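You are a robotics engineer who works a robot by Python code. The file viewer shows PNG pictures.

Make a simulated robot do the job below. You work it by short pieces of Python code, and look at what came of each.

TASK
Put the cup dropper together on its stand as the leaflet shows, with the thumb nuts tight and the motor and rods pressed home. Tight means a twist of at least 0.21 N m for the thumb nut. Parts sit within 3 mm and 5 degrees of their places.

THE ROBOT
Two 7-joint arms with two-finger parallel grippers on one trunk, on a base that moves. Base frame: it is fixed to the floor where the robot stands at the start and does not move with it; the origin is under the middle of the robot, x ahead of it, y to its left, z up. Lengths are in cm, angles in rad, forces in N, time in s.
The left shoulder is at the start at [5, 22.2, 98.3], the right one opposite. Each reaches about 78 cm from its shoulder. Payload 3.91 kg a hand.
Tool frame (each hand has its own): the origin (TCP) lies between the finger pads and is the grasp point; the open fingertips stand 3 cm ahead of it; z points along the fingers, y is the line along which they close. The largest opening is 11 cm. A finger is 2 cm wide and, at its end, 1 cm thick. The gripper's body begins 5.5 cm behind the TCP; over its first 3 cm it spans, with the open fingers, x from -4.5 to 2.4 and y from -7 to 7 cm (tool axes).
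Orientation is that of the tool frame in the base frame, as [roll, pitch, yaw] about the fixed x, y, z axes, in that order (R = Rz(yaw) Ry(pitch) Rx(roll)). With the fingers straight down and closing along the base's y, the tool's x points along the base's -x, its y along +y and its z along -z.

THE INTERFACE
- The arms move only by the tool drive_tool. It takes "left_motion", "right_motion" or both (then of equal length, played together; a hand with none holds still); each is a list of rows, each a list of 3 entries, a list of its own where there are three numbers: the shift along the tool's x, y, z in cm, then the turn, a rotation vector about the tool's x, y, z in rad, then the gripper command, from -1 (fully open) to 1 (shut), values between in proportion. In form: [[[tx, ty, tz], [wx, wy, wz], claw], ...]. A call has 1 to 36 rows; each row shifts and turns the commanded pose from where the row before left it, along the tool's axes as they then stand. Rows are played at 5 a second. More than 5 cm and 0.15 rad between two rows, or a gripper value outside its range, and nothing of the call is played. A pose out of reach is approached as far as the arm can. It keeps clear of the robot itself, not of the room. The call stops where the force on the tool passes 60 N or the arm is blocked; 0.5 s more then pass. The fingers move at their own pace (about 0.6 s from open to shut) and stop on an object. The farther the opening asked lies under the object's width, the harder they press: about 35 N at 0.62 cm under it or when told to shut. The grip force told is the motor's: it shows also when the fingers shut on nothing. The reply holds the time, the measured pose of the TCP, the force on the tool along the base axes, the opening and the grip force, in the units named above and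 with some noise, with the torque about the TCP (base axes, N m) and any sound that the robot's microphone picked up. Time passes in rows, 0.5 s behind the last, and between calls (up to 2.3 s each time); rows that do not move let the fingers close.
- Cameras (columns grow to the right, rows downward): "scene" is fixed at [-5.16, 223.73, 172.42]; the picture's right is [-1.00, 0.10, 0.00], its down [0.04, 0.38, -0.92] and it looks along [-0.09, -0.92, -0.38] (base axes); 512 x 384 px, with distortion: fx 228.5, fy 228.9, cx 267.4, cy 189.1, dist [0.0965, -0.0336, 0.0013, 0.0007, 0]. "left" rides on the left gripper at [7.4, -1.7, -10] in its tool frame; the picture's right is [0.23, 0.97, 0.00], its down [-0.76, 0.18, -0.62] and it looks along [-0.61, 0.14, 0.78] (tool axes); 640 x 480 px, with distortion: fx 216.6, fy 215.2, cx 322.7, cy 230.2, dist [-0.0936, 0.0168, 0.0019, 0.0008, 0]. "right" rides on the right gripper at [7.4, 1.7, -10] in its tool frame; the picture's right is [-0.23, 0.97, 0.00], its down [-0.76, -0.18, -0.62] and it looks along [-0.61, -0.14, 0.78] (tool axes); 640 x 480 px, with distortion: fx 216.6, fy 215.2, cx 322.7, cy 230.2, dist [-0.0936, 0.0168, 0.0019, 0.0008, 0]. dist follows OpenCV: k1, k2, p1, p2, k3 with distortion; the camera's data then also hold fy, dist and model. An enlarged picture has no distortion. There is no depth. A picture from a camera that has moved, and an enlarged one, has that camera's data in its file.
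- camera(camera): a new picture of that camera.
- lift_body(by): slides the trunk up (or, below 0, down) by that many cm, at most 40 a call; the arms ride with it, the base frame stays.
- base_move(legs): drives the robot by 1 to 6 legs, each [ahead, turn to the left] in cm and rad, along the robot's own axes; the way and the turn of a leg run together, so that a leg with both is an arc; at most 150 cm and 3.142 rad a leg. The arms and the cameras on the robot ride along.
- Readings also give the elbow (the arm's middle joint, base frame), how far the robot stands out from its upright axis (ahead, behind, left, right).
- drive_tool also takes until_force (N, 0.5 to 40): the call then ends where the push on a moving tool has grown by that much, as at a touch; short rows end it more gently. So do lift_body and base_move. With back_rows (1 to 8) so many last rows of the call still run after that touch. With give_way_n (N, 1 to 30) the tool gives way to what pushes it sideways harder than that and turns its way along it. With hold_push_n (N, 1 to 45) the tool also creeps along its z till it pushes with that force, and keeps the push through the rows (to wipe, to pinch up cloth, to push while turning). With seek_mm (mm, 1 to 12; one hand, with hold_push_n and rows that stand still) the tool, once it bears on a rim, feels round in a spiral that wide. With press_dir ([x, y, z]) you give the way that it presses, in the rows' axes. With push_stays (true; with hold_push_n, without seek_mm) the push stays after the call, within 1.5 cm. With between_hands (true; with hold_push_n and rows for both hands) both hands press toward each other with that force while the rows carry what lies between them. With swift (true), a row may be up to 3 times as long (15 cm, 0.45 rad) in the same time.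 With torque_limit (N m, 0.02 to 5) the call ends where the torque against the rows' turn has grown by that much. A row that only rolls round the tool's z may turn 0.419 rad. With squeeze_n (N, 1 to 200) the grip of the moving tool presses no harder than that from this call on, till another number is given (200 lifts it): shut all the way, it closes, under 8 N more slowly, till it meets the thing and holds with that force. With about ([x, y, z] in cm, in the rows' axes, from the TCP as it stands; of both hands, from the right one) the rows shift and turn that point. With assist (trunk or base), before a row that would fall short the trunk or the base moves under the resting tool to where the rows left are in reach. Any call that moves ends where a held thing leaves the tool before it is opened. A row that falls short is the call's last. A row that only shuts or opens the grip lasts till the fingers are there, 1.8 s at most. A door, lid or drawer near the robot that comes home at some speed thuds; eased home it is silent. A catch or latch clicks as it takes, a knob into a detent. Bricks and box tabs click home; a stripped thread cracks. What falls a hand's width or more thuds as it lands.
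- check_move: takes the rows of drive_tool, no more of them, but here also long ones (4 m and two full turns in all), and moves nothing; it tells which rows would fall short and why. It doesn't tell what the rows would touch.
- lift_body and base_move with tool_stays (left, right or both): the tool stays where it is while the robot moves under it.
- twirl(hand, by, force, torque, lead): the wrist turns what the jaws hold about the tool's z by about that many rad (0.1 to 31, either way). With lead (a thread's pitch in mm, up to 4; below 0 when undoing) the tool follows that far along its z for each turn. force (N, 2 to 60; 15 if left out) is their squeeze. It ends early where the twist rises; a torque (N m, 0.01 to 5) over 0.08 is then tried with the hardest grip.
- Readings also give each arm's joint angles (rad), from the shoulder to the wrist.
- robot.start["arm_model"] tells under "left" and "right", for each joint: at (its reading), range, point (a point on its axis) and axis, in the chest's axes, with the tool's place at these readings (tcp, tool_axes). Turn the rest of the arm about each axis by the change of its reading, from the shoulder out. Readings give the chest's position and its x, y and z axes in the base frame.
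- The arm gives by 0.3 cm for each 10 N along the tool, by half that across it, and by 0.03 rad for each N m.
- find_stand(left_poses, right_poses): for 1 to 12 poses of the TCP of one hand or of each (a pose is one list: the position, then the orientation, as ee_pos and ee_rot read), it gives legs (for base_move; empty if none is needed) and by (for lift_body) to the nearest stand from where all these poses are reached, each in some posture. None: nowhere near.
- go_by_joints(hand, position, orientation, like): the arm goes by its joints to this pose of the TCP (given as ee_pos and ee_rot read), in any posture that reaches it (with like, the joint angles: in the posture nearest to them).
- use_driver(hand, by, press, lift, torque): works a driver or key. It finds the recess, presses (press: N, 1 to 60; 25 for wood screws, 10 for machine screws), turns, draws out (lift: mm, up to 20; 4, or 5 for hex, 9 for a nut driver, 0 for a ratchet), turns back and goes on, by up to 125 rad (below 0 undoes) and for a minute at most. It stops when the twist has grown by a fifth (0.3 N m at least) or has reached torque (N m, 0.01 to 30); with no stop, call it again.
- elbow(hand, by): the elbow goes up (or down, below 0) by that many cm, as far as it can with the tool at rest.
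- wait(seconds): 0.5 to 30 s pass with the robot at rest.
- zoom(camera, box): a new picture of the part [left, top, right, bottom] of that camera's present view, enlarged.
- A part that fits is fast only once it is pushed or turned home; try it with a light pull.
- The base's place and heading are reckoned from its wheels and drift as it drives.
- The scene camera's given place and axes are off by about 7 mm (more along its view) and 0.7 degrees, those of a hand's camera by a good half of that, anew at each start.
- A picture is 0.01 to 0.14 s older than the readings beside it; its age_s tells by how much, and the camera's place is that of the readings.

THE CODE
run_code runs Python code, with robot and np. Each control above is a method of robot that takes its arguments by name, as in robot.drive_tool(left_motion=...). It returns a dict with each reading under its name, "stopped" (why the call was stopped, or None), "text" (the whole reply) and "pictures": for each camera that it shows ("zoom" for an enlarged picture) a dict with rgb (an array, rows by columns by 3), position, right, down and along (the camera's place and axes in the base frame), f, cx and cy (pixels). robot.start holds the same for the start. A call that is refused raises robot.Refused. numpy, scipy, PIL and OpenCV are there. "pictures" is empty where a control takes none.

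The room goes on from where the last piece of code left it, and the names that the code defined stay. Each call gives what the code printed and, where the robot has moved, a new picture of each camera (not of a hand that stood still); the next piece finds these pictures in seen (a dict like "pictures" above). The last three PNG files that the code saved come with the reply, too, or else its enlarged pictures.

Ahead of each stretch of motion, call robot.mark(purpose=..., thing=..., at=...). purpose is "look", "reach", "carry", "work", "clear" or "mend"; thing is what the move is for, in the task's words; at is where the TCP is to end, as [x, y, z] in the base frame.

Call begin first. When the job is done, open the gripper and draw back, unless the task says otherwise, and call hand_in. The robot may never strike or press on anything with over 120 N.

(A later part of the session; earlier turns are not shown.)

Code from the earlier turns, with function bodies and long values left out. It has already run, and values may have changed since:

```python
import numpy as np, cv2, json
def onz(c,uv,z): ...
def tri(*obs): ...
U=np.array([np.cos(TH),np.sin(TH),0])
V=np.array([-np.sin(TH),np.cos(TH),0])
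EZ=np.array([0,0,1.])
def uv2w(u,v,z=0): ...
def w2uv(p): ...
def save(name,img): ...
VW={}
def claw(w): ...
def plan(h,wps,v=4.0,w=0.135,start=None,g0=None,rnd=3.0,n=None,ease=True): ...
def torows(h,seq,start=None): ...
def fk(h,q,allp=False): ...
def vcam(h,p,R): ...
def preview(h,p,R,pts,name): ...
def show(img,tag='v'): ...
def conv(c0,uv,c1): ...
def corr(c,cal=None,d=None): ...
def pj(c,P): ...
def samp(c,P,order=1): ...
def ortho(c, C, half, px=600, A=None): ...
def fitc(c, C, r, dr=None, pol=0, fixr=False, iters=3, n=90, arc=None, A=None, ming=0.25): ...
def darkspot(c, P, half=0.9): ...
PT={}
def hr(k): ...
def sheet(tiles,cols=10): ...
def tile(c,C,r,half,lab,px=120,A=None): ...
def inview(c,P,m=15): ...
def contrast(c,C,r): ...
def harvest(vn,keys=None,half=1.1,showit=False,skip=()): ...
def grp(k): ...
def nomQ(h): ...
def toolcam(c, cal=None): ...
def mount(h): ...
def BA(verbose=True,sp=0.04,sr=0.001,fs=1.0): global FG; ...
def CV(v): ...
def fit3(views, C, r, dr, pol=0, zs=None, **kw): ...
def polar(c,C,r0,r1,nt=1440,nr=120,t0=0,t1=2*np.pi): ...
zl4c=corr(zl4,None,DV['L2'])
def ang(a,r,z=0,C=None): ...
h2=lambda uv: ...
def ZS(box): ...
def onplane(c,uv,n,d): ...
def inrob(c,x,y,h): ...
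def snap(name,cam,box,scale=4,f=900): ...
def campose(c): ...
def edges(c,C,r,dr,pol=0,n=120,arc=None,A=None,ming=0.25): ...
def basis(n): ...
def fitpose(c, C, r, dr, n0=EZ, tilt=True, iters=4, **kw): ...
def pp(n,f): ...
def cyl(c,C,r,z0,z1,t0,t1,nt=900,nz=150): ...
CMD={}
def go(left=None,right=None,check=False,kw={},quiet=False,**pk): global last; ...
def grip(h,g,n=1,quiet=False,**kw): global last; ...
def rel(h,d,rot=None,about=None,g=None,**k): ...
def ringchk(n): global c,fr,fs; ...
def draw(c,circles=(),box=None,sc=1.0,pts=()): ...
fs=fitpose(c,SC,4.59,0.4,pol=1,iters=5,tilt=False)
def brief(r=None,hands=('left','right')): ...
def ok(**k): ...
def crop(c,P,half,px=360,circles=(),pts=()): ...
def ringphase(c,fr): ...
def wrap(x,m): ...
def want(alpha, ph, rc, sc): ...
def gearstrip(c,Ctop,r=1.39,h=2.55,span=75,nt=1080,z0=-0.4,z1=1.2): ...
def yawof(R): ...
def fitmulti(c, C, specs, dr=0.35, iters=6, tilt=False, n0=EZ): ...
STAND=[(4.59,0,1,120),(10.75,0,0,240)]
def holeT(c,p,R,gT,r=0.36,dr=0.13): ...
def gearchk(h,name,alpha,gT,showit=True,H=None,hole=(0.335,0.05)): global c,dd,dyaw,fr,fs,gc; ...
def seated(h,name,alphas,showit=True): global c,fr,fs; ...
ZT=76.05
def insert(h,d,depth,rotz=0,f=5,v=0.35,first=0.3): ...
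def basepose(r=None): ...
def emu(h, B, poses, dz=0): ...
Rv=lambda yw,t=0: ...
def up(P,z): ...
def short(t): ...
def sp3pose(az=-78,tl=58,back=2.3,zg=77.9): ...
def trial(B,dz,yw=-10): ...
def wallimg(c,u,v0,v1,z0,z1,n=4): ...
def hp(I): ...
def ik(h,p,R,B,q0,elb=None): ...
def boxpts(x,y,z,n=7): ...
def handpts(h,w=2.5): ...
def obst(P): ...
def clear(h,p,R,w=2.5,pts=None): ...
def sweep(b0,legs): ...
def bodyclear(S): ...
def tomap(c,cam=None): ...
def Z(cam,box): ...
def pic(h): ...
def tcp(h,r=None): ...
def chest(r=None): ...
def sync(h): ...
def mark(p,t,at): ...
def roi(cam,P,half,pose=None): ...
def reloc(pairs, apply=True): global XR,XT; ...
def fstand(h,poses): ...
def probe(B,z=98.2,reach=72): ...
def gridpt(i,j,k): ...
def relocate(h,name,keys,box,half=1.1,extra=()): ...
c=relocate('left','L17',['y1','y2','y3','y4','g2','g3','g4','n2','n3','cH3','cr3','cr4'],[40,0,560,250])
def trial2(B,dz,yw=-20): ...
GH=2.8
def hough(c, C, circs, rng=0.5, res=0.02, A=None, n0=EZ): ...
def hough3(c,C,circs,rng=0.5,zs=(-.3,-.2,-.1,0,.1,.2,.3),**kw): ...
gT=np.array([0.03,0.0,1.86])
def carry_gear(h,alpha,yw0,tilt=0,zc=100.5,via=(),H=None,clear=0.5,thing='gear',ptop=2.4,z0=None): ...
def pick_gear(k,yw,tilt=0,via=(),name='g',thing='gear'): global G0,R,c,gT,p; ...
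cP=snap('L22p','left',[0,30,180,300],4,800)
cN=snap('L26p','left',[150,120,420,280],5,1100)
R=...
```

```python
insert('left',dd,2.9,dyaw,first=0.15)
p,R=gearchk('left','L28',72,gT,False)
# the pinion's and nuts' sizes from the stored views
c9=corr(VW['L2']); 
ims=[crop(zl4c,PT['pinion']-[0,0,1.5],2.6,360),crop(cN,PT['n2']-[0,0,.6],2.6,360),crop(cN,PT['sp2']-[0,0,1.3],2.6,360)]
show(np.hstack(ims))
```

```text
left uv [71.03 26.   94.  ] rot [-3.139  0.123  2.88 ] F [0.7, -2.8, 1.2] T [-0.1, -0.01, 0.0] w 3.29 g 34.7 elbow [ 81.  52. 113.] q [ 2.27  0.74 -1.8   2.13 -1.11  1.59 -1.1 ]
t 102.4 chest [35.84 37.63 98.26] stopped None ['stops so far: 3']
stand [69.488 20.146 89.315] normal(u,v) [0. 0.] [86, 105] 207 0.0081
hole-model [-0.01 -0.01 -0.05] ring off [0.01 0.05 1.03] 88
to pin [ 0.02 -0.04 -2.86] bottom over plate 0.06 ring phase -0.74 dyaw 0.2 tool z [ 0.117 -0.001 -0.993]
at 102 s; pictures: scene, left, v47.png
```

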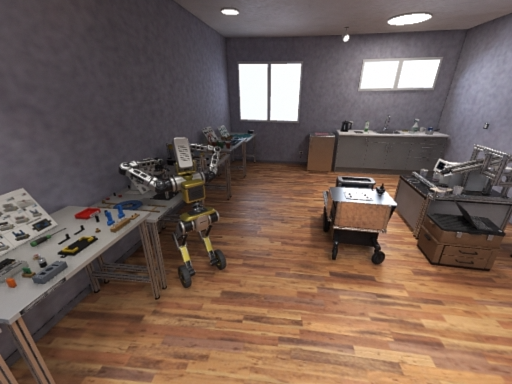

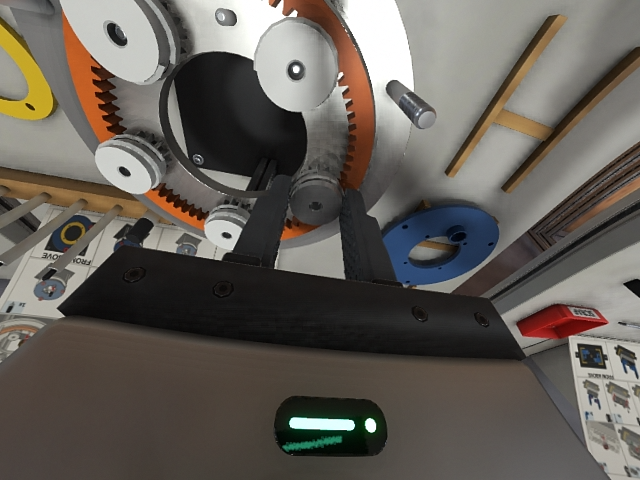

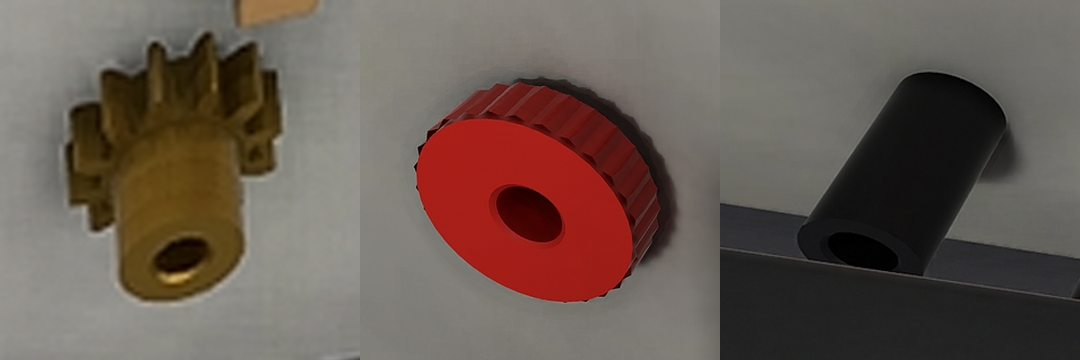

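```python
PH=-0.76; ROFF=uv2w(0.01,0.055); SC=uv2w(69.48,20.16,89.37)
c2_=CV('L2'); c17=corr(VW['L17']); c16=corr(VW['L16'])
obs=[]
for cc in (c2_,c17):
    P0=onz(cc,pj(cc,PT['pinion']),78.9); P,s0=hough(cc,P0,[(0.78,0),(0.33,0)],0.8,0.03); obs.append((cc,pj(cc,P))); print(w2uv(P),s0)
P,res=tri(*obs); print('pinion top',w2uv(P),res)
show(np.hstack([crop(cc,P,2.5,240,[(P,0.78,EZ,(0,255,0))]) for cc,_ in obs]))
PT['pinion']=P
Rg=Rv(2,14); G0=P.copy(); pg=G0-[0,0,0.65]-2.4*Rg[:,2]
wp=[(up(CMD['left'][0],99.5),None,None),(uv2w(84,32,99.5),Rv(0,7),claw(3.2)),(uv2w(105,42,91),Rg,None),(pg+[0,0,5.5],Rg,None),(pg+[0,0,3],Rg,None)]
if ok(left=wp+[(pg,Rg,None)],rnd=4) and abs(P[2]-78.9)<0.5:
    mark('clear','gear 5',CMD['left'][0]+[0,0,5]); grip('left',claw(4.3),quiet=True)
    mark('reach','pinion',pg); go(left=wp,rnd=4)
    c=snap('L29','left',roi('left',G0,3.5),6,1300); p,R=campose(VW['L29'])
    G1,s0=hough(c,G0,[(0.78,0),(0.33,0)],0.7); f=fitc(c,G1,0.78,0.12); print(w2uv(G1),s0,f['r'],f['inl'])
    show(crop(c,G1-[0,0,1],3,500,[(G1,f['r'],EZ,(0,255,0))]))
```

```text
[114.962  45.206  78.9  ] 1.9796754963465244
[114.935  45.116  78.9  ] 1.9290493491413334
pinion top [115.117  45.219  78.729] [0.021 0.021]
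left uv [114.47  45.38  83.2 ] rot [3.141 0.245 2.92 ] F [0.3, 0.3, 0.6] T [0.01, -0.02, -0.03] w 3.16 g 0.0 elbow [ 84.  56. 102.] q [ 1.81  0.99 -1.95  0.75 -1.48  1.34 -2.62]
t 106.7 chest [35.85 37.65 98.3 ] stopped None ['stops so far: 3']
[115.317  45.199  78.729] 2.0719341148711448 0.7966355095458428 0.9444444444444444
at 107 s; pictures: scene, left, v48.png, v49.png
```

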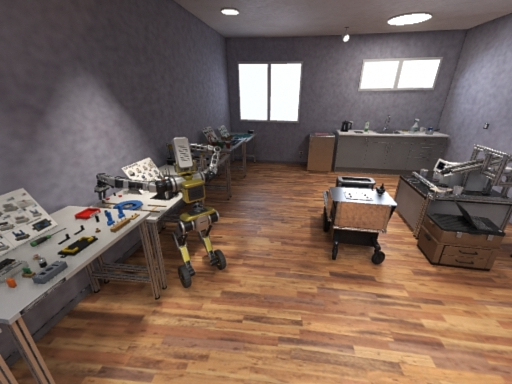

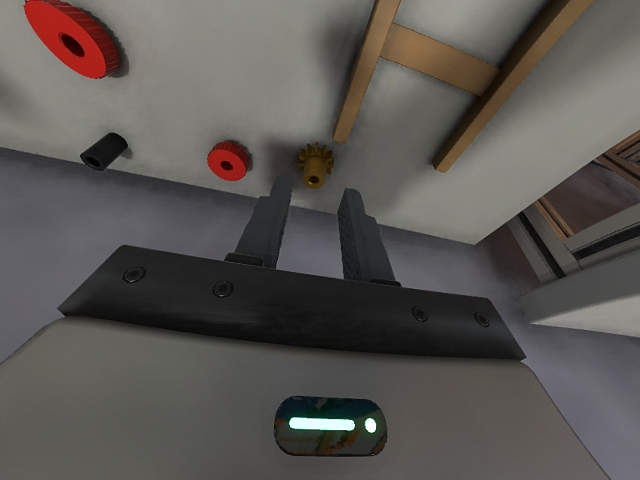

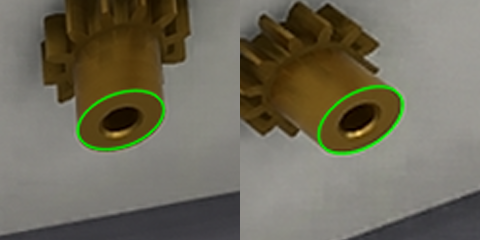

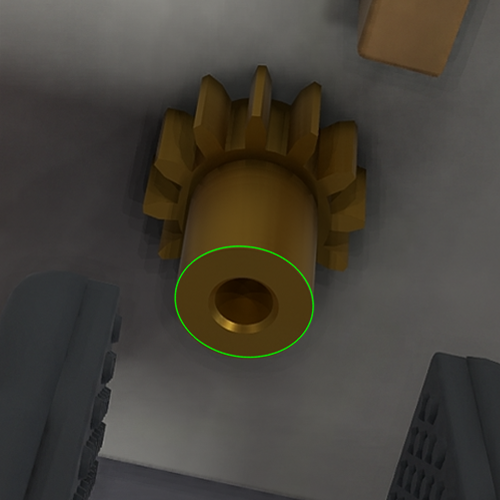

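```python
snap('L29p','left',[0,0,280,200],4,800)
G0=G1.copy(); rel('left',G0-[0,0,0.55]-2.4*Rg[:,2]-p,v=2,quiet=True); grip('left',1.0)
c=snap('L30','left',[270,140,380,260],6,1300); p,R=campose(VW['L30'])
PC=[(0.8,0),(0.33,-.05),(0.39,0)]
P0,s0=hough(c,G0,PC,0.6); f2=fitpose(c,P0,0.8,0.05,tilt=False,pol=0)
print('hough in tool',R.T@(P0-p),round(s0,2),'rim in tool',R.T@(f2['C']-p),f2['inl'],'yaw',yawof(R),w2uv(P0))
show(np.vstack([np.hstack([crop(c,P0-[0,0,1],2.5,360,[(P0,.8,EZ,(0,255,0))]),(255*(ortho(c,P0-[0,0,1.6],2,360)/255.)**.6).astype(np.uint8),np.zeros((360,360,3),np.uint8)]),gearstrip(c,P0,1.37,2.65)]))
```

```text
left uv [114.82  45.1   80.32] rot [3.141 0.245 2.922] F [-0.1, -1.1, 0.1] T [0.02, -0.01, 0.0] w 1.46 g 34.8 elbow [ 84.  55. 101.] q [ 1.74  0.97 -1.94  0.73 -1.46  1.28 -2.62]
t 108.4 chest [35.84 37.65 98.3 ] stopped None ['stops so far: 3']
hough in tool [-0.139 -0.001  1.676] 1.76 rim in tool [-0.192  0.007  1.769] 77 yaw 2.250053683006042 [115.257  45.199  78.729]
at 108 s; pictures: scene, left, v50.png
```

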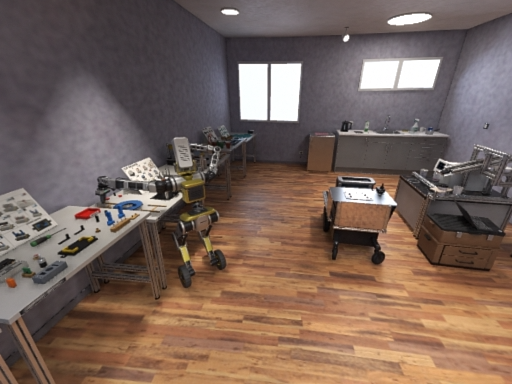

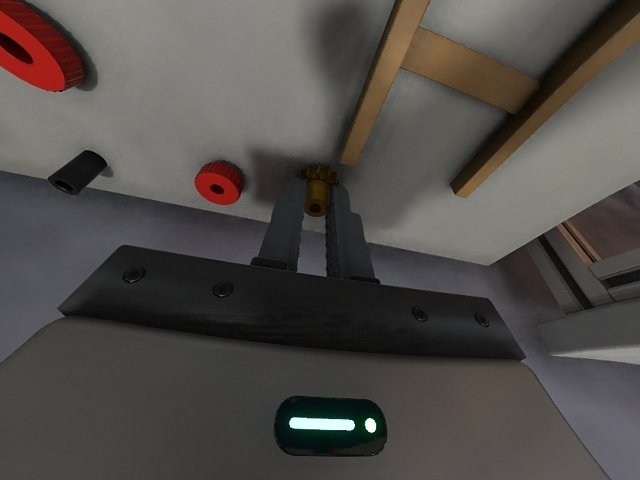

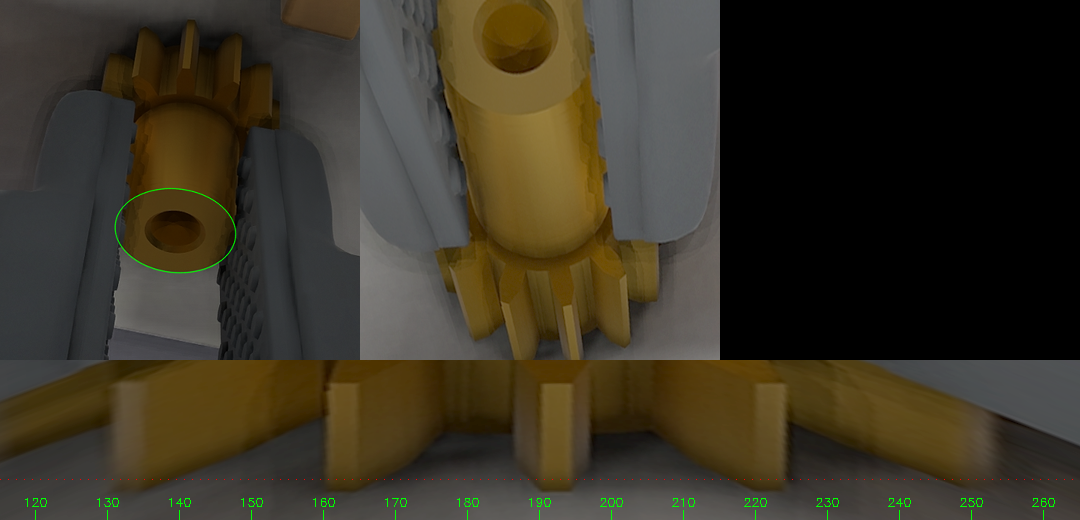

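```python
gT=np.array([-0.17,0.0,1.73]); gph=12.3-yawof(R); PHT=2.75
if carry_gear('left',180,-90,tilt=14,z0=88,via=[(uv2w(90,34,99),Rv(-20,14),None),(uv2w(75,25,101),Rv(-60,14),None)],thing='pinion',H=PHT,ptop=1.12,clear=0.7,zc=101):
    p,R=gearchk('left','L31',180,gT,H=PHT)
```

```text
yaw -92.23760753589107
left uv [63.41 20.8  95.44] rot [-3.139  0.243  1.277] F [-0.3, 0.3, -0.5] T [-0.02, 0.01, 0.01] w 1.46 g 34.7 elbow [ 81.  49. 112.] q [ 2.18  0.64 -1.6   2.16 -1.12  1.38 -2.48]
t 113.2 chest [35.85 37.57 98.12] stopped None ['stops so far: 3']
stand [69.465 20.194 89.355] normal(u,v) [0. 0.] [73, 104] 203 0.0073
hole-model [ 0.   -0.05 -0.05] ring off [0.02 0.04 1.01] 108
to pin [ 0.15 -0.06 -4.46] bottom over plate 1.71 ring phase -0.75 dyaw 0.6 tool z [-0.011 -0.24  -0.971]
at 113 s; pictures: scene, left, v51.png
```

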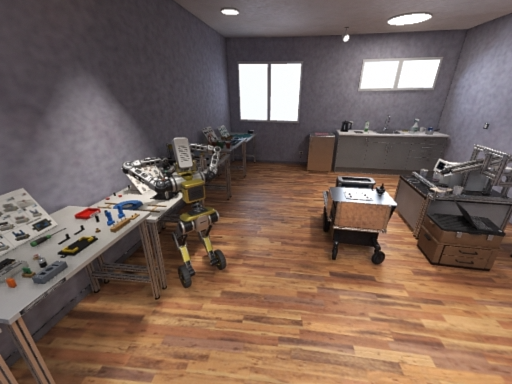

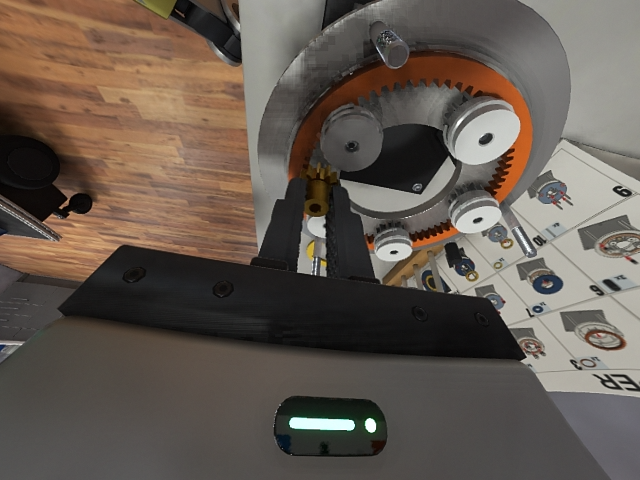

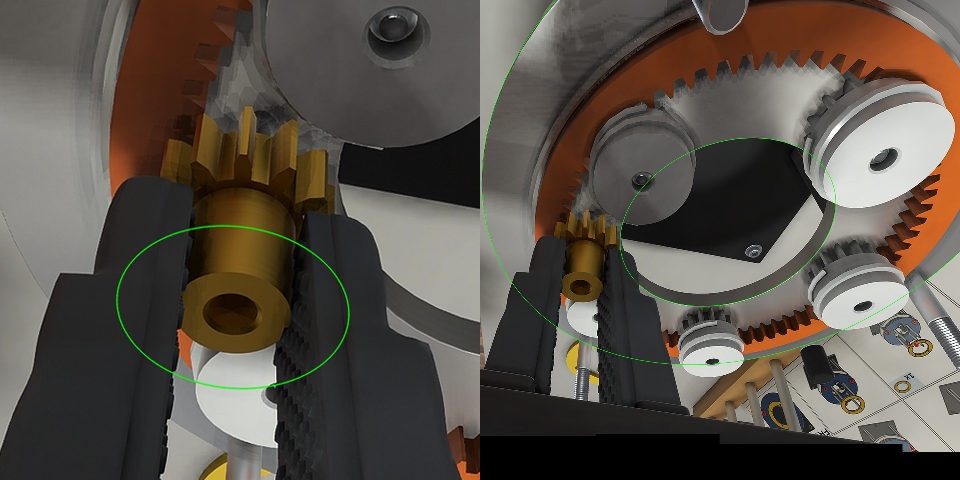

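```python
rel('left',np.r_[dd[:2],-0.4],rot=[0,0,np.radians(dyaw)],about=CMD['left'][0]+CMD['left'][1]@gT,v=0.4,quiet=True)
p,R=gearchk('left','L32',180,gT,False,H=PHT)
if np.linalg.norm(dd[:2])<0.12:
    insert('left',dd,-dd[2]-PHT+0.1,dyaw,first=0.1,v=0.25)
    p,R=gearchk('left','L33',180,gT,False,H=PHT)
show(crop(c,gc-[0,0,1.5],3.5,400))
```

```text
stand [69.437 20.221 89.224] normal(u,v) [0. 0.] [65, 104] 199 0.0084
hole-model [-0.   -0.05 -0.05] ring off [0.03 0.04 1.01] 104
to pin [-0.13 -0.02 -4.06] bottom over plate 1.31 ring phase -0.77 dyaw -0.0 tool z [-0.01  -0.24  -0.971]
at 114 s; pictures: scene, left, v52.png
```

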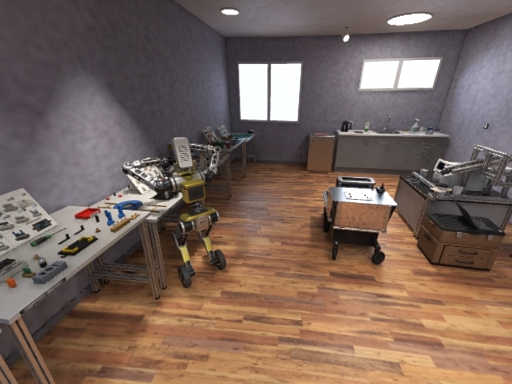

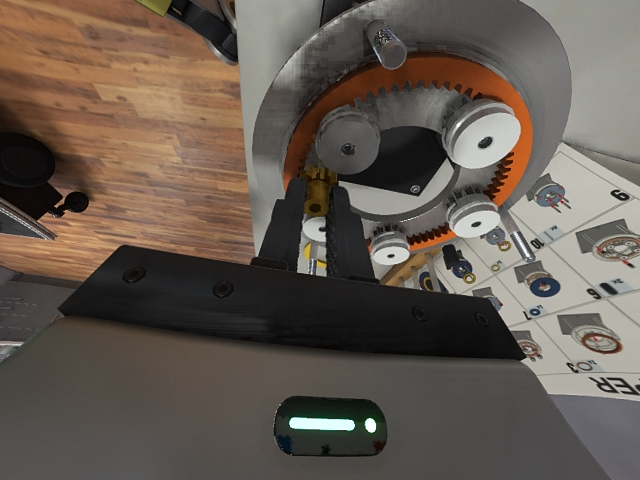

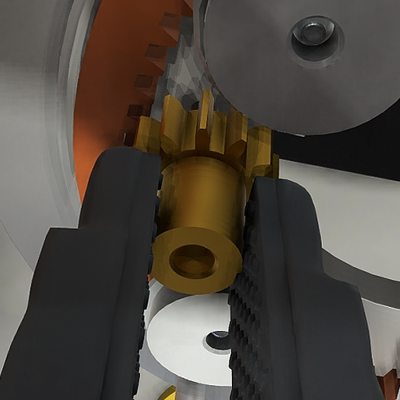

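```python
insert('left',dd*0.65,1.42,0,first=0.1,v=0.22)
p,R=gearchk('left','L33',180,gT,False,H=PHT)
show(crop(c,gc-[0,0,1.5],3.5,400))
```

```text
left uv [63.52 20.79 93.77] rot [-3.136  0.244  1.285] F [-2.0, 0.6, 3.4] T [0.05, 0.08, -0.02] w 1.46 g 34.8 elbow [ 81.  48. 112.] q [ 2.15  0.64 -1.62  2.19 -1.17  1.35 -2.46]
t 115.6 chest [35.82 37.57 98.13] stopped None ['stops so far: 3']
stand [69.299 20.202 89.425] normal(u,v) [0. 0.] [58, 97] 186 0.0068
hole-model [-0.   -0.05 -0.05] ring off [0.02 0.04 1.01] 101
to pin [-0.07  0.03 -2.8 ] bottom over plate 0.05 ring phase -0.85 dyaw -0.3 tool z [-0.011 -0.242 -0.97 ]
at 116 s; pictures: scene, left, v53.png
```

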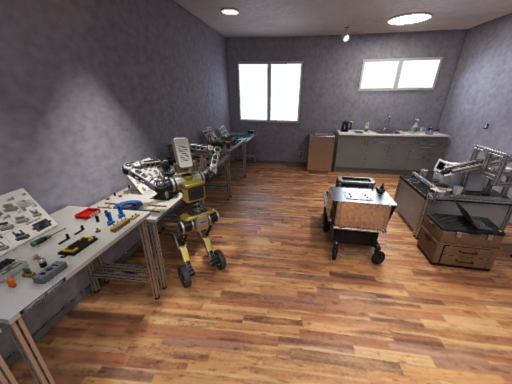

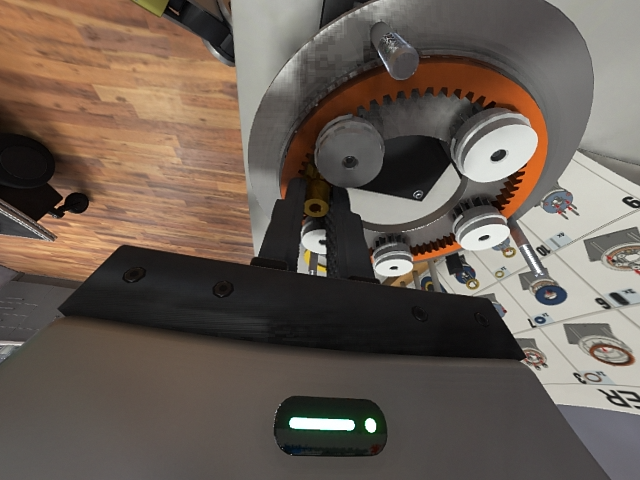

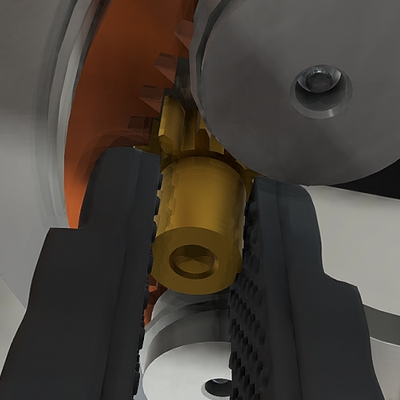

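```python
def bright(im,g=0.5): return (255*(im/255.)**g).astype(np.uint8)
SPC=[(0.70,0),(0.43,0)]
c29=corr(VW['L29p'])
for k,views in [('sp1',[corr(VW['L17']),corr(VW['L15']),corr(VW['L16'])]),('sp2',[c29,cN,corr(VW['L16'])]),('sp3',[cP])]:
    obs=[]
    for cc in views:
        if inview(cc,PT[k]):
            P,s0=hough(cc,up(PT[k],78.8),SPC,1.0,0.03); obs.append((cc,pj(cc,P))); print(k,w2uv(P).round(2),round(s0,2))
    if len(obs)>1: P,res=tri(*obs); print(' ->',w2uv(P).round(2),res.round(2))
    PT[k+'n']=P
im=bright(draw(cP,[(PT['sp3n'],.7,EZ,(0,255,0)),(up(PT['sp3n'],ZT),.7,EZ,(0,255,0))],pts=[uv2w(111.7,15.6,76.3),uv2w(113.3,23,76.1),uv2w(110,15.6,82.1),uv2w(121.05,10,ZT)]),.6)
print(im.shape); show(cv2.resize(im,None,fx=.7,fy=.7,interpolation=cv2.INTER_AREA))
show(np.hstack([bright(crop(cc,PT[k]-[0,0,1.3],2.5,330,[(PT[k],.7,EZ,(0,255,0)),(PT[k],.43,EZ,(0,255,0)),(up(PT[k],ZT),.7,EZ,(0,255,0))])) for k,cc in [('sp1n',corr(VW['L17'])),('sp2n',c29),('sp3n',cP)]]))
```

```text
sp1 [88.53 10.94 78.8 ] 1.94
sp1 [88.53 10.94 78.8 ] 1.98
sp1 [88.44 10.46 78.8 ] 2.06
 -> [88.43 11.13 79.22] [0.05 0.15 0.15]
sp2 [117.84  29.07  78.8 ] 1.75
sp2 [117.87  29.1   78.8 ] 1.81
sp2 [117.66  29.88  78.8 ] 2.17
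 -> [117.18  29.83  79.33] [0.08 0.32 0.32]
sp3 [117.57   9.69  78.8 ] 1.7
(1309, 970, 3)
at 116 s; pictures: v54.png, v55.png
```

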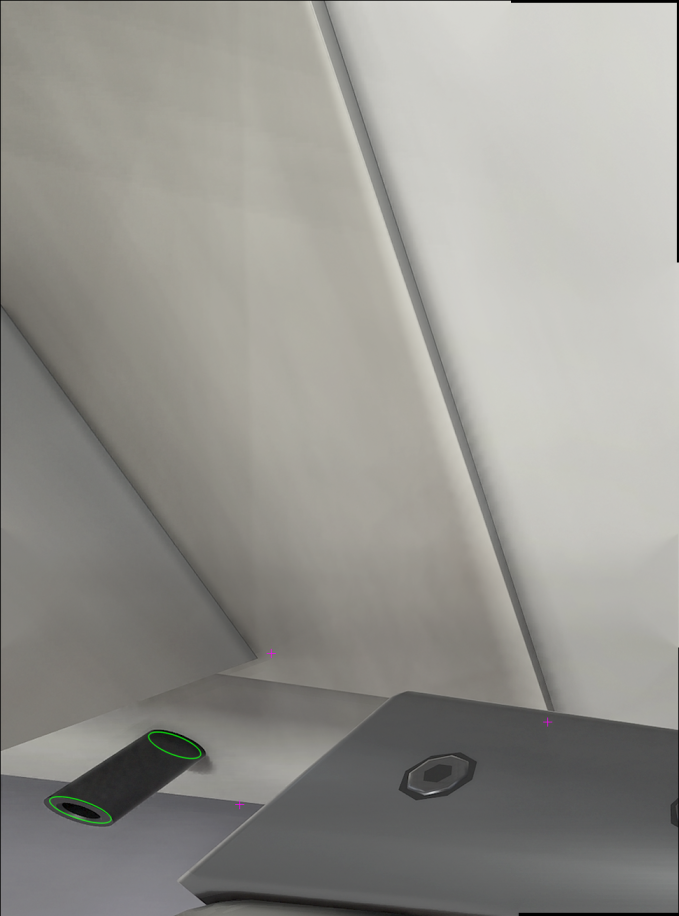

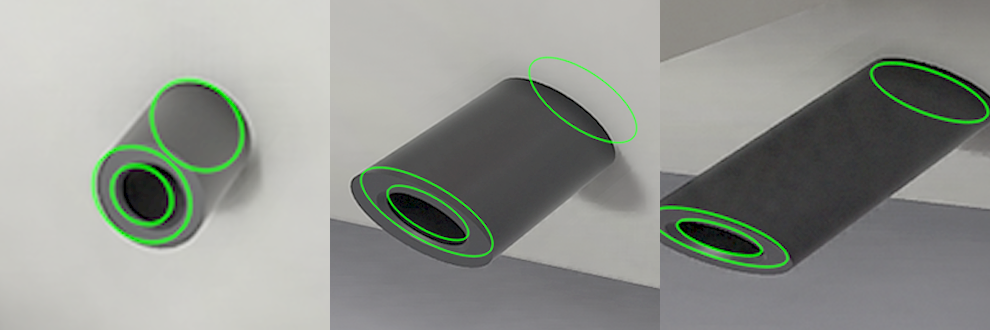

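```python
PT['sp1']=uv2w(88.53,10.94,78.85); PT['sp2']=uv2w(117.85,29.08,78.85); PT['sp3']=uv2w(117.6,9.7,78.85)
tl=[]; ST={0:[],120:[],240:[]}
for v in ['L1','L5','L8','L14','L19','L21','L23','L27','L31','R1','R5']:
    cc=corr(VW[v]); f_=fitmulti(cc,SC,STAND,dr=0.5)
    for a_ in ST:
        P=ang(a_,9.68,f_['C'][2]+5.17,f_['C'])
        if inview(cc,P,30):
            Q,s0=hough(cc,P,[(0.33,0)],0.2,0.01); o=dict(cc); o['position']=cc['position']-f_['C']; ST[a_].append((v,o,pj(cc,Q),s0))
            tl.append(tile(cc,Q,0.33,0.7,f'{v} {a_} {s0:.1f}',100))
show(sheet(tl,11))
```

```text
at 116 s; pictures: v56.png
```

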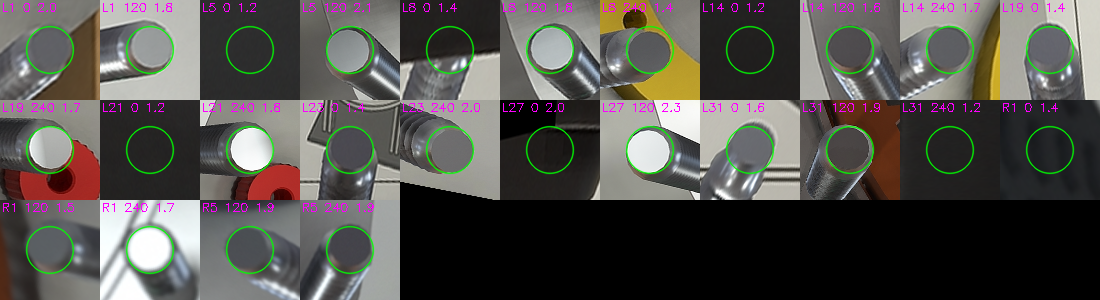

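```python
STUD={}
for a_,L in ST.items():
    good=[x for x in L if x[3]>1.55 and (x[0],a_) not in [('L27',0)] and x[0][0]=='L']
    obs=[]
    for v,o,uv,s0 in good:
        f=fitc(o,onz(o,uv,5.17),0.29,0.06,fixr=True); obs.append((o,f['uv'] if f else uv))
    P,res=tri(*obs); q=w2uv(P); STUD[a_]=P
    print(a_,q.round(3),'r %.3f ang %.2f'%(np.hypot(q[0],q[1]),np.degrees(np.arctan2(q[1],q[0]))%360),res.round(2))
save('blank8.png',np.zeros((8,8,3),np.uint8))
```

```text
0 [ 9.782 -0.095  5.163] r 9.782 ang 359.45 [0. 0.]
120 [-4.853  8.367  5.351] r 9.673 ang 120.11 [0.03 0.   0.02 0.02 0.04 0.05]
240 [-4.821 -8.374  5.327] r 9.663 ang 240.07 [0.01 0.01 0.02 0.01]
at 116 s; pictures: blank8.png
```

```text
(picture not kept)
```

```python
SPC=[(0.755,0),(0.43,0)]; SH=2.8; STOP=5.34
Rg=Rv(5); G0=PT['sp1'].copy(); pg=G0-[0,0,0.8]-2.2*Rg[:,2]
mark('clear','pinion',up(CMD['left'][0],101)); grip('left',claw(2.4),quiet=True)
go(left=[(up(CMD['left'][0],98),None,None),(uv2w(68,20,102),Rv(-70,8),None)],quiet=True)
c=snap('L34','left',roi('left',SC,10),4.5,1000); fs=fitmulti(c,SC,STAND,dr=0.45); pp('stand',fs)
circ=[(ang(a_,6,fs['C'][2]+2.8,fs['C']),1.576,EZ,(0,255,0)) for a_ in (0,72,144,216,288)]+[(ang(180,6,fs['C'][2]+2.8,fs['C']),.8,EZ,(0,255,0))]
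show(crop(c,fs['C'],9,600,circ))
wp=[(uv2w(86,12,101),Rg,claw(3.0)),(pg+[0,0,7],Rg,None),(pg+[0,0,3],Rg,None)]
if ok(left=wp+[(pg,Rg,None)],rnd=4):
    mark('reach','spacer 1',pg); go(left=wp,rnd=4)
    c=snap('L35','left',roi('left',G0,3.5),6,1300); p,R=campose(VW['L35'])
    G1,s0=hough(c,G0,SPC,0.7); f=fitc(c,G1,0.755,0.1); print(w2uv(G1),s0,f['r'],f['inl'])
    show(bright(crop(c,G1-[0,0,1],2.5,300,[(G1,f['r'],EZ,(0,255,0))])))
```

```text
stand [69.436 20.091 89.399] normal(u,v) [0. 0.] [90, 177] 281 0.0072
left uv [88.58 11.11 83.09] rot [ 3.14  -0.004  2.976] F [-0.4, -0.1, -0.8] T [-0.01, -0.03, 0.01] w 2.95 g 0.0 elbow [ 81.  38. 106.] q [ 1.87  0.35 -2.03  1.07 -1.15  1.42 -1.7 ]
t 121.9 chest [35.86 37.57 98.01] stopped None ['stops so far: 3']
[88.51 11.   78.85] 1.7040963585719204 0.7864636754130563 0.8444444444444444
at 122 s; pictures: scene, left, v57.png, v58.png
```

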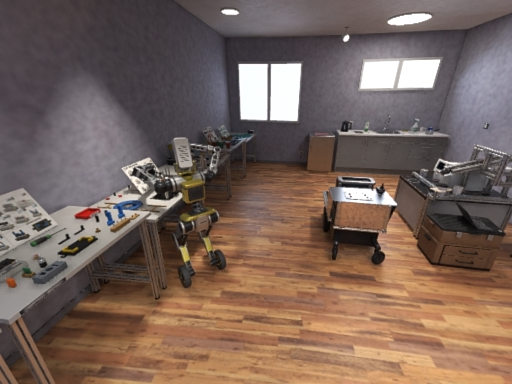

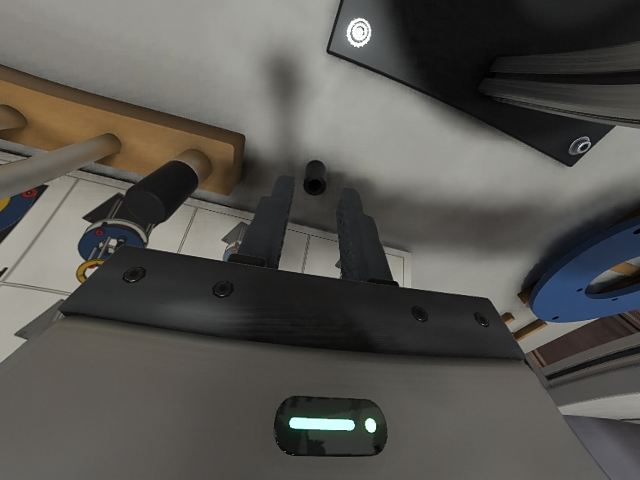

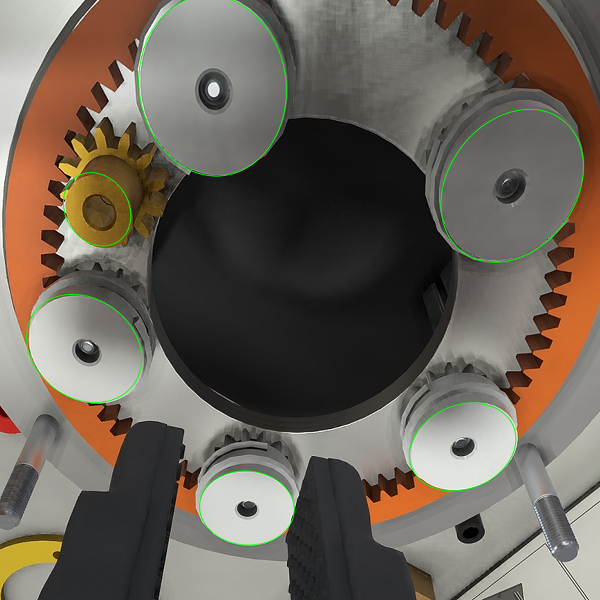

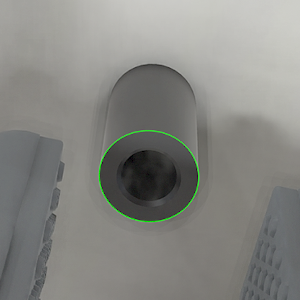

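```python
SPC=[(0.79,0),(0.44,-.05),(0.5,0)]
snap('L35p','left',[0,50,260,260],4,900)
def grab_spacer(name,G0,Rg,dz=0.8,back=2.2,box=(275,135,375,250)):
    global gT,c,p,R,gN
    rel('left',G0-[0,0,dz]-back*Rg[:,2]-p,v=2,quiet=True); grip('left',1.0)
    c=snap(name,'left',box,6,1300); p,R=campose(VW[name])
    P0,s0=hough(c,G0,SPC,0.6); fb=fitc(c,P0-[0,0,SH],0.79,0.3,arc=(lambda a:(a-0.9,a+0.9))(np.arctan2((c['position']-P0)@V,(c['position']-P0)@U)),fixr=True,pol=1)
    print('top in tool',R.T@(P0-p),round(s0,2),'foot-top',w2uv(fb['C']-P0).round(2) if fb else None,'z readings',p[2].round(2),tcp('left')[0][2].round(2))
    gT=R.T@(P0-p); gN=R.T@EZ
    show(bright(crop(c,P0-[0,0,1.3],2.5,330,[(P0,.79,EZ,(0,255,0)),(P0-[0,0,SH],.79,EZ,(0,255,0))])))
def studchk(h,name,alpha,H=SH,showit=True,r=0.79,base=0.0):
    global c,fs,dd,gc
    box=roi(h,SC,10); b2=roi(h,CMD[h][0]+CMD[h][1]@gT,3); box=[min(box[0],b2[0]),min(box[1],b2[1]),max(box[2],b2[2]),min(max(box[3],b2[3]),290)]
    c=snap(name,h,box,4.5,1000); p,R=campose(VW[name]); gc=p+R@gT; n=R@gN; foot=gc-H*n
    fs=fitmulti(c,SC,STAND,dr=0.45); pp('stand',fs)
    top=ang(alpha+0.08,9.67,fs['C'][2]+STOP,fs['C']); dd=top-foot
    print('foot to stud top',w2uv(dd).round(2),'foot over plate %.2f'%(foot[2]-fs['C'][2]),'part tilt',w2uv(n)[:2].round(3))
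    if showit: show(np.hstack([bright(crop(c,foot,3.5,400,[(gc,r,n,(0,255,0)),(foot,r,n,(0,255,0)),(top,.39,EZ,(255,0,0)),(top-[0,0,STOP-base],.39,EZ,(255,0,0))]),.7),crop(c,fs['C'],11,400,[(fs['C'],4.59,EZ,(0,255,0)),(fs['C'],10.75,EZ,(0,255,0))])]))
    return p,R
def carry_stud(h,alpha,Rp,via,thing,H=SH,clear=0.5,lift=None):
    ph_=ang(alpha,9.67,SC[2]+STOP+clear+H)-Rp@gT; p0=CMD[h][0]
    wp=[(up(p0,lift or ph_[2]+1.5),None,None)]+list(via)+[(ph_+[0,0,1.5],Rp,None),(ph_,Rp,None)]
    if ok(**{h:wp},rnd=3):
        mark('carry',thing,ph_-[0,0,STOP+clear]); go(**{h:wp},rnd=3); return True
grab_spacer('L36',G1,Rg)
if carry_stud('left',120,Rv(-50),[(uv2w(76,20,101.5),Rv(-20),None)],'spacer 1',lift=100):
    p,R=studchk('left','L37',120)
```

```text
left uv [88.45 10.98 80.25] rot [-3.141 -0.004  2.977] F [0.6, 0.3, 0.1] T [0.02, 0.01, -0.01] w 1.46 g 35.0 elbow [ 81.  38. 104.] q [ 1.83  0.35 -2.04  1.08 -1.17  1.37 -1.69]
t 123.2 chest [35.85 37.57 98.01] stopped None ['stops so far: 3']
top in tool [-0.164  0.01   1.41 ] 1.46 foot-top [-0.05 -0.03 -2.8 ] z readings 80.26 80.25
left uv [64.45 28.63 99.12] rot [-3.139 -0.003  2.016] F [0.5, -0.5, 0.3] T [-0.02, -0.03, 0.0] w 1.46 g 34.7 elbow [ 79.  53. 115.] q [ 2.38  0.74 -1.65  2.15 -0.81  1.64 -1.87]
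t 126.7 chest [35.85 37.57 98.06] stopped None ['stops so far: 3']
stand [69.522 20.109 89.37 ] normal(u,v) [0. 0.] [43, 123] 195 0.0127
foot to stud top [-0.04 -0.02 -0.36] foot over plate 5.70 part tilt [0.001 0.003]
at 127 s; pictures: scene, left, v59.png, v60.png
```

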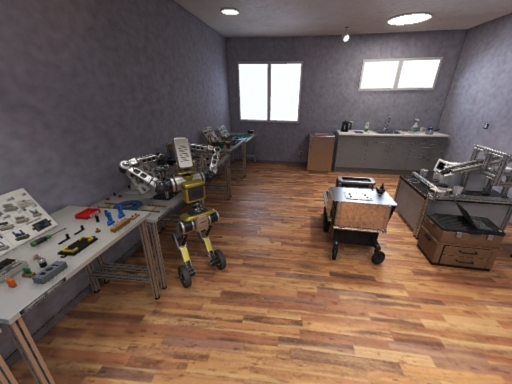

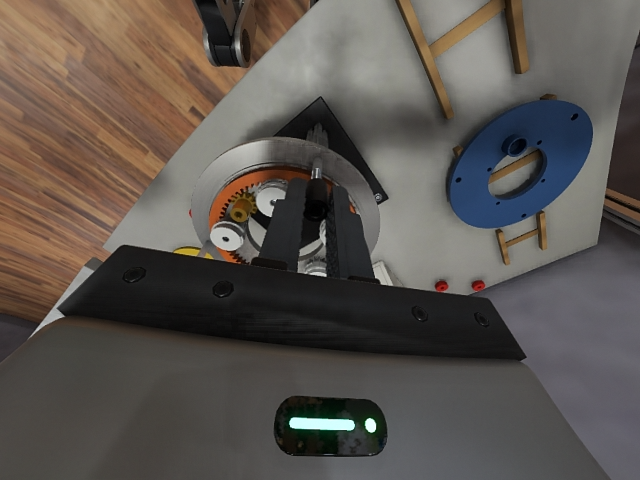

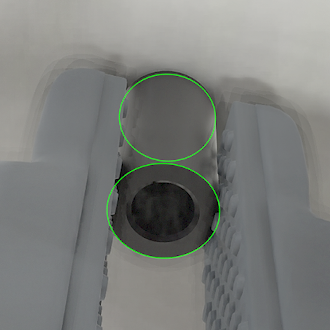

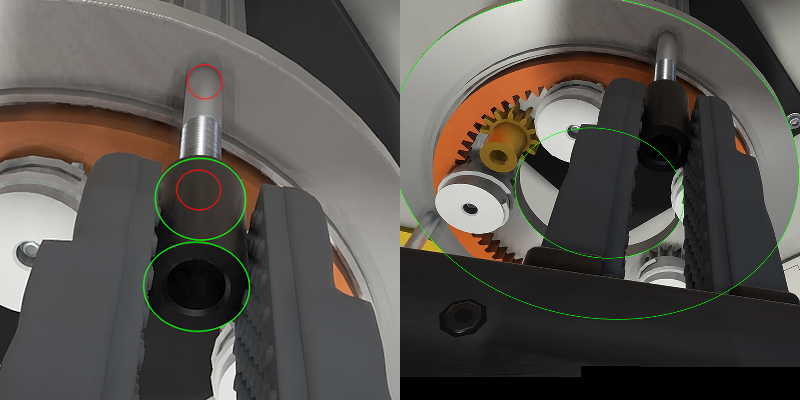

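```python
insert('left',dd,5.8,0,first=0.2,v=0.45,f=6)
p,R=studchk('left','L38',120,showit=False); show(bright(crop(c,gc-[0,0,1.5],3.5,300),.7))
```

```text
left uv [64.49 28.72 93.71] rot [-3.139 -0.003  2.018] F [0.0, 0.3, 0.9] T [0.03, 0.0, -0.01] w 1.46 g 34.3 elbow [ 80.  53. 113.] q [ 2.29  0.76 -1.72  2.28 -0.95  1.51 -1.82]
t 130.1 chest [35.97 37.56 98.13] stopped stopped in row 13 (left hand): the force on the tool changed by as much as was asked; the commanded pose now lies on the row's line, as far along as the tool got ['stops so far: 3', "stopped in row 13 (left hand): the force on the tool changed by as much as was asked; the commanded pose now lies on the row's line, as far along as the tool got"]
stand [69.36  20.193 89.437] normal(u,v) [0. 0.] [42, 90] 204 0.0196
foot to stud top [-0.01  0.04  5.23] foot over plate 0.11 part tilt [0.001 0.003]
at 130 s; pictures: scene, left, v61.png
```

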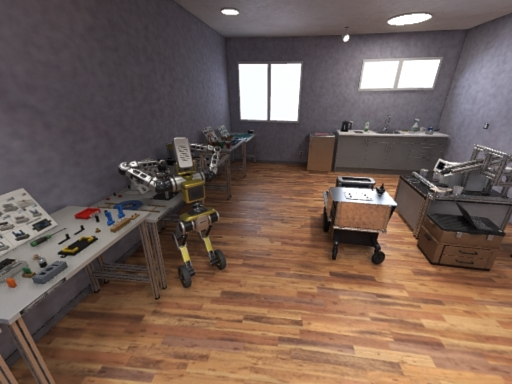

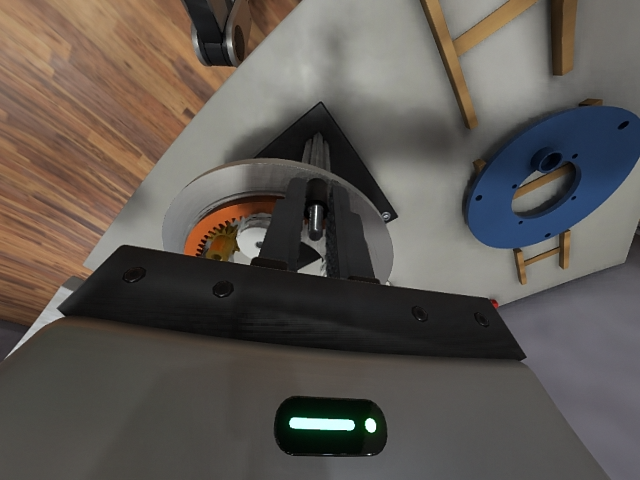

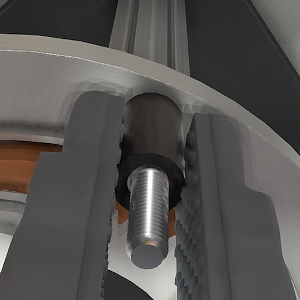

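```python
Rg=Rv(-10,30); G0=PT['sp2'].copy(); pg=G0-[0,0,1.0]-2.2*Rg[:,2]
q,e,pts=ik('left',pg,Rg,basepose(),np.array([1.74,0.9,-1.94,0.73,-1.46,1.2,-2.6])); print(e,q.round(2),clear('left',pg,Rg,3,pts))
wp=[(up(CMD['left'][0],100),None,None),(uv2w(80,32,99.5),Rv(-20,8),claw(3.0)),(uv2w(105,33,88),Rg,None),(pg-3.5*Rg[:,2],Rg,None)]
if ok(left=wp+[(pg,Rg,None)],rnd=4):
    mark('clear','spacer 1',up(CMD['left'][0],100)); grip('left',claw(2.4),quiet=True)
    mark('reach','spacer 2',pg); go(left=wp,rnd=4)
    c=snap('L39','left',roi('left',G0,3.5),6,1300); p,R=campose(VW['L39'])
    G1,s0=hough(c,G0,SPC,0.7); f=fitc(c,G1,0.79,0.1); print(w2uv(G1),s0,f['r'],f['inl'])
    show(bright(crop(c,G1-[0,0,1],2.5,300,[(G1,.79,EZ,(0,255,0)),(G1-[0,0,SH],.79,EZ,(0,255,0))])))
```

```text
4.568133346486332e-05 [ 1.67  0.69 -1.96  0.68 -1.57  0.98 -2.52] {'wall': (3.5, 'finger'), 'table': (0.6, 'finger'), 'board': (4.3, 'wrist'), 'prop': (9.4, 'body'), 'forearm': {'wall': 11.4, 'table': 16.0, 'board': 3.7, 'prop': 11.2}}
left uv [114.94  29.44  82.82] rot [3.14  0.52  2.701] F [-0.2, -0.1, 0.1] T [0.01, -0.03, -0.01] w 2.94 g 0.0 elbow [ 84.  50. 102.] q [ 1.76  0.77 -1.96  0.86 -1.64  1.05 -2.43]
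t 134.5 chest [35.84 37.55 98.38] stopped None ['stops so far: 3']
[117.73  29.02  78.85] 2.4558135442835267 0.7946928760909104 0.6888888888888889
at 134 s; pictures: scene, left, v62.png
```

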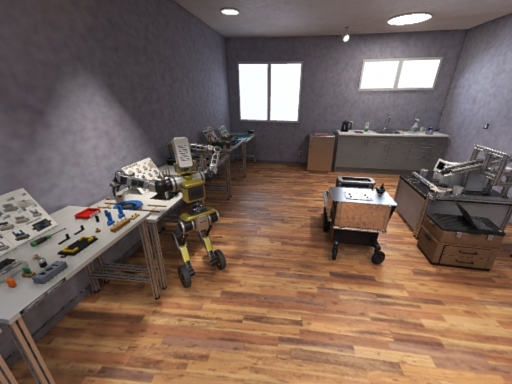

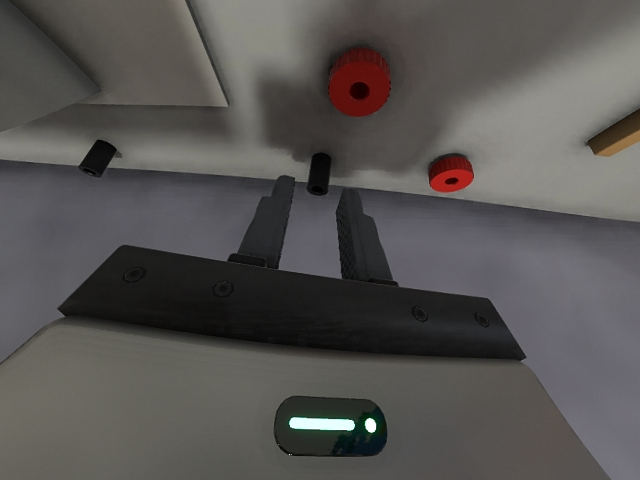

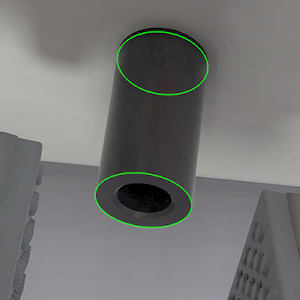

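```python
cQ=snap('L39p','left',[0,0,480,200],4,900)
SH=2.9; ZT=75.95
grab_spacer('L40',G1,Rg,dz=0.9)
if carry_stud('left',240,Rv(-70,30),[(uv2w(103,33,90),Rg,None),(uv2w(84,27,101),Rv(-35,30),None)],'spacer 2',lift=83):
    p,R=studchk('left','L41',240,H=SH)
```

```text
left uv [116.94  29.16  79.7 ] rot [-3.141  0.521  2.701] F [0.0, -0.2, 0.7] T [-0.04, 0.03, 0.01] w 1.4 g 34.8 elbow [ 84.  47. 100.] q [ 1.65  0.67 -1.92  0.64 -1.58  0.99 -2.55]
t 136.3 chest [35.84 37.54 98.38] stopped None ['stops so far: 3']
top in tool [-0.446  0.025  1.413] 1.55 foot-top [-0.02 -0.01 -2.9 ] z readings 79.85 79.7
left uv [64.04 12.74 99.04] rot [3.139 0.519 1.658] F [0.9, -0.7, 0.9] T [0.05, 0.01, 0.02] w 1.4 g 35.0 elbow [ 78.  45. 116.] q [ 2.27  0.46 -1.65  2.03 -1.37  1.27 -2.03]
t 140.6 chest [35.79 37.52 98.04] stopped None ['stops so far: 3']
stand [69.353 20.134 89.37 ] normal(u,v) [0. 0.] [68, 93] 167 0.0065
foot to stud top [ 0.26 -0.03 -0.35] foot over plate 5.69 part tilt [ 0.    -0.006]
at 141 s; pictures: scene, left, v63.png, v64.png
```

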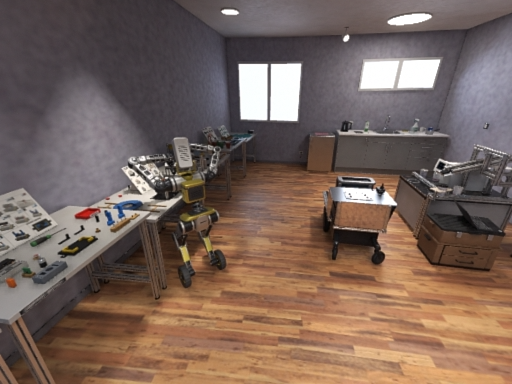

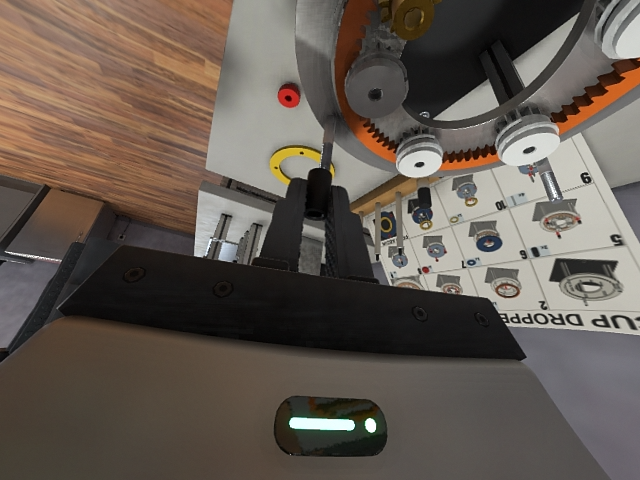

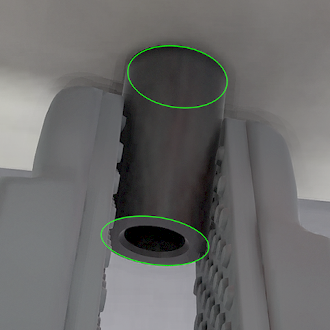

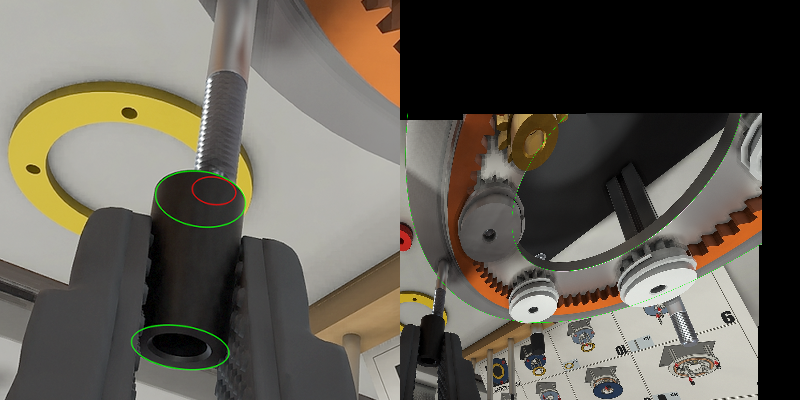

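```python
gT=gT+0.04*(np.array([7.0,-1.2,-9.3])-gT)/np.linalg.norm(np.array([7.0,-1.2,-9.3])-gT)
p,R=studchk('left','L41',240,H=SH,showit=False)
rel('left',np.r_[dd[:2]*0.85,-0.15],v=0.4,quiet=True)
p,R=studchk('left','L42',240,H=SH,showit=False)
if np.linalg.norm(dd[:2])<0.14:
    insert('left',dd*0.7,-dd[2]+STOP+0.05,0,first=0.1,v=0.45,f=6)
    p,R=studchk('left','L43',240,H=SH,showit=False)
show(bright(crop(c,gc-[0,0,1.5],3.5,300),.7))
```

```text
stand [69.356 20.134 89.368] normal(u,v) [0. 0.] [68, 93] 168 0.0062
foot to stud top [ 0.28 -0.07 -0.36] foot over plate 5.70 part tilt [ 0.    -0.006]
stand [69.411 20.032 89.507] normal(u,v) [0. 0.] [66, 93] 165 0.0053
foot to stud top [-0.08 -0.03 -0.28] foot over plate 5.62 part tilt [-0.    -0.005]
left uv [64.46 12.71 93.55] rot [3.135 0.524 1.656] F [0.8, -0.4, 1.0] T [-0.01, -0.03, -0.04] w 1.4 g 34.8 elbow [ 79.  43. 114.] q [ 2.2   0.46 -1.74  2.13 -1.53  1.18 -1.92]
t 144.5 chest [35.79 37.52 98.02] stopped stopped in row 13 (left hand): the force on the tool changed by as much as was asked; the commanded pose now lies on the row's line, as far along as the tool got ['stops so far: 3', "stopped in row 13 (left hand): the force on the tool changed by as much as was asked; the commanded pose now lies on the row's line, as far along as the tool got"]
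stand [69.35  20.197 89.418] normal(u,v) [0. 0.] [50, 66] 137 0.0062
foot to stud top [-0.1   0.04  5.12] foot over plate 0.22 part tilt [-0.006 -0.001]
at 144 s; pictures: scene, left, v65.png
```

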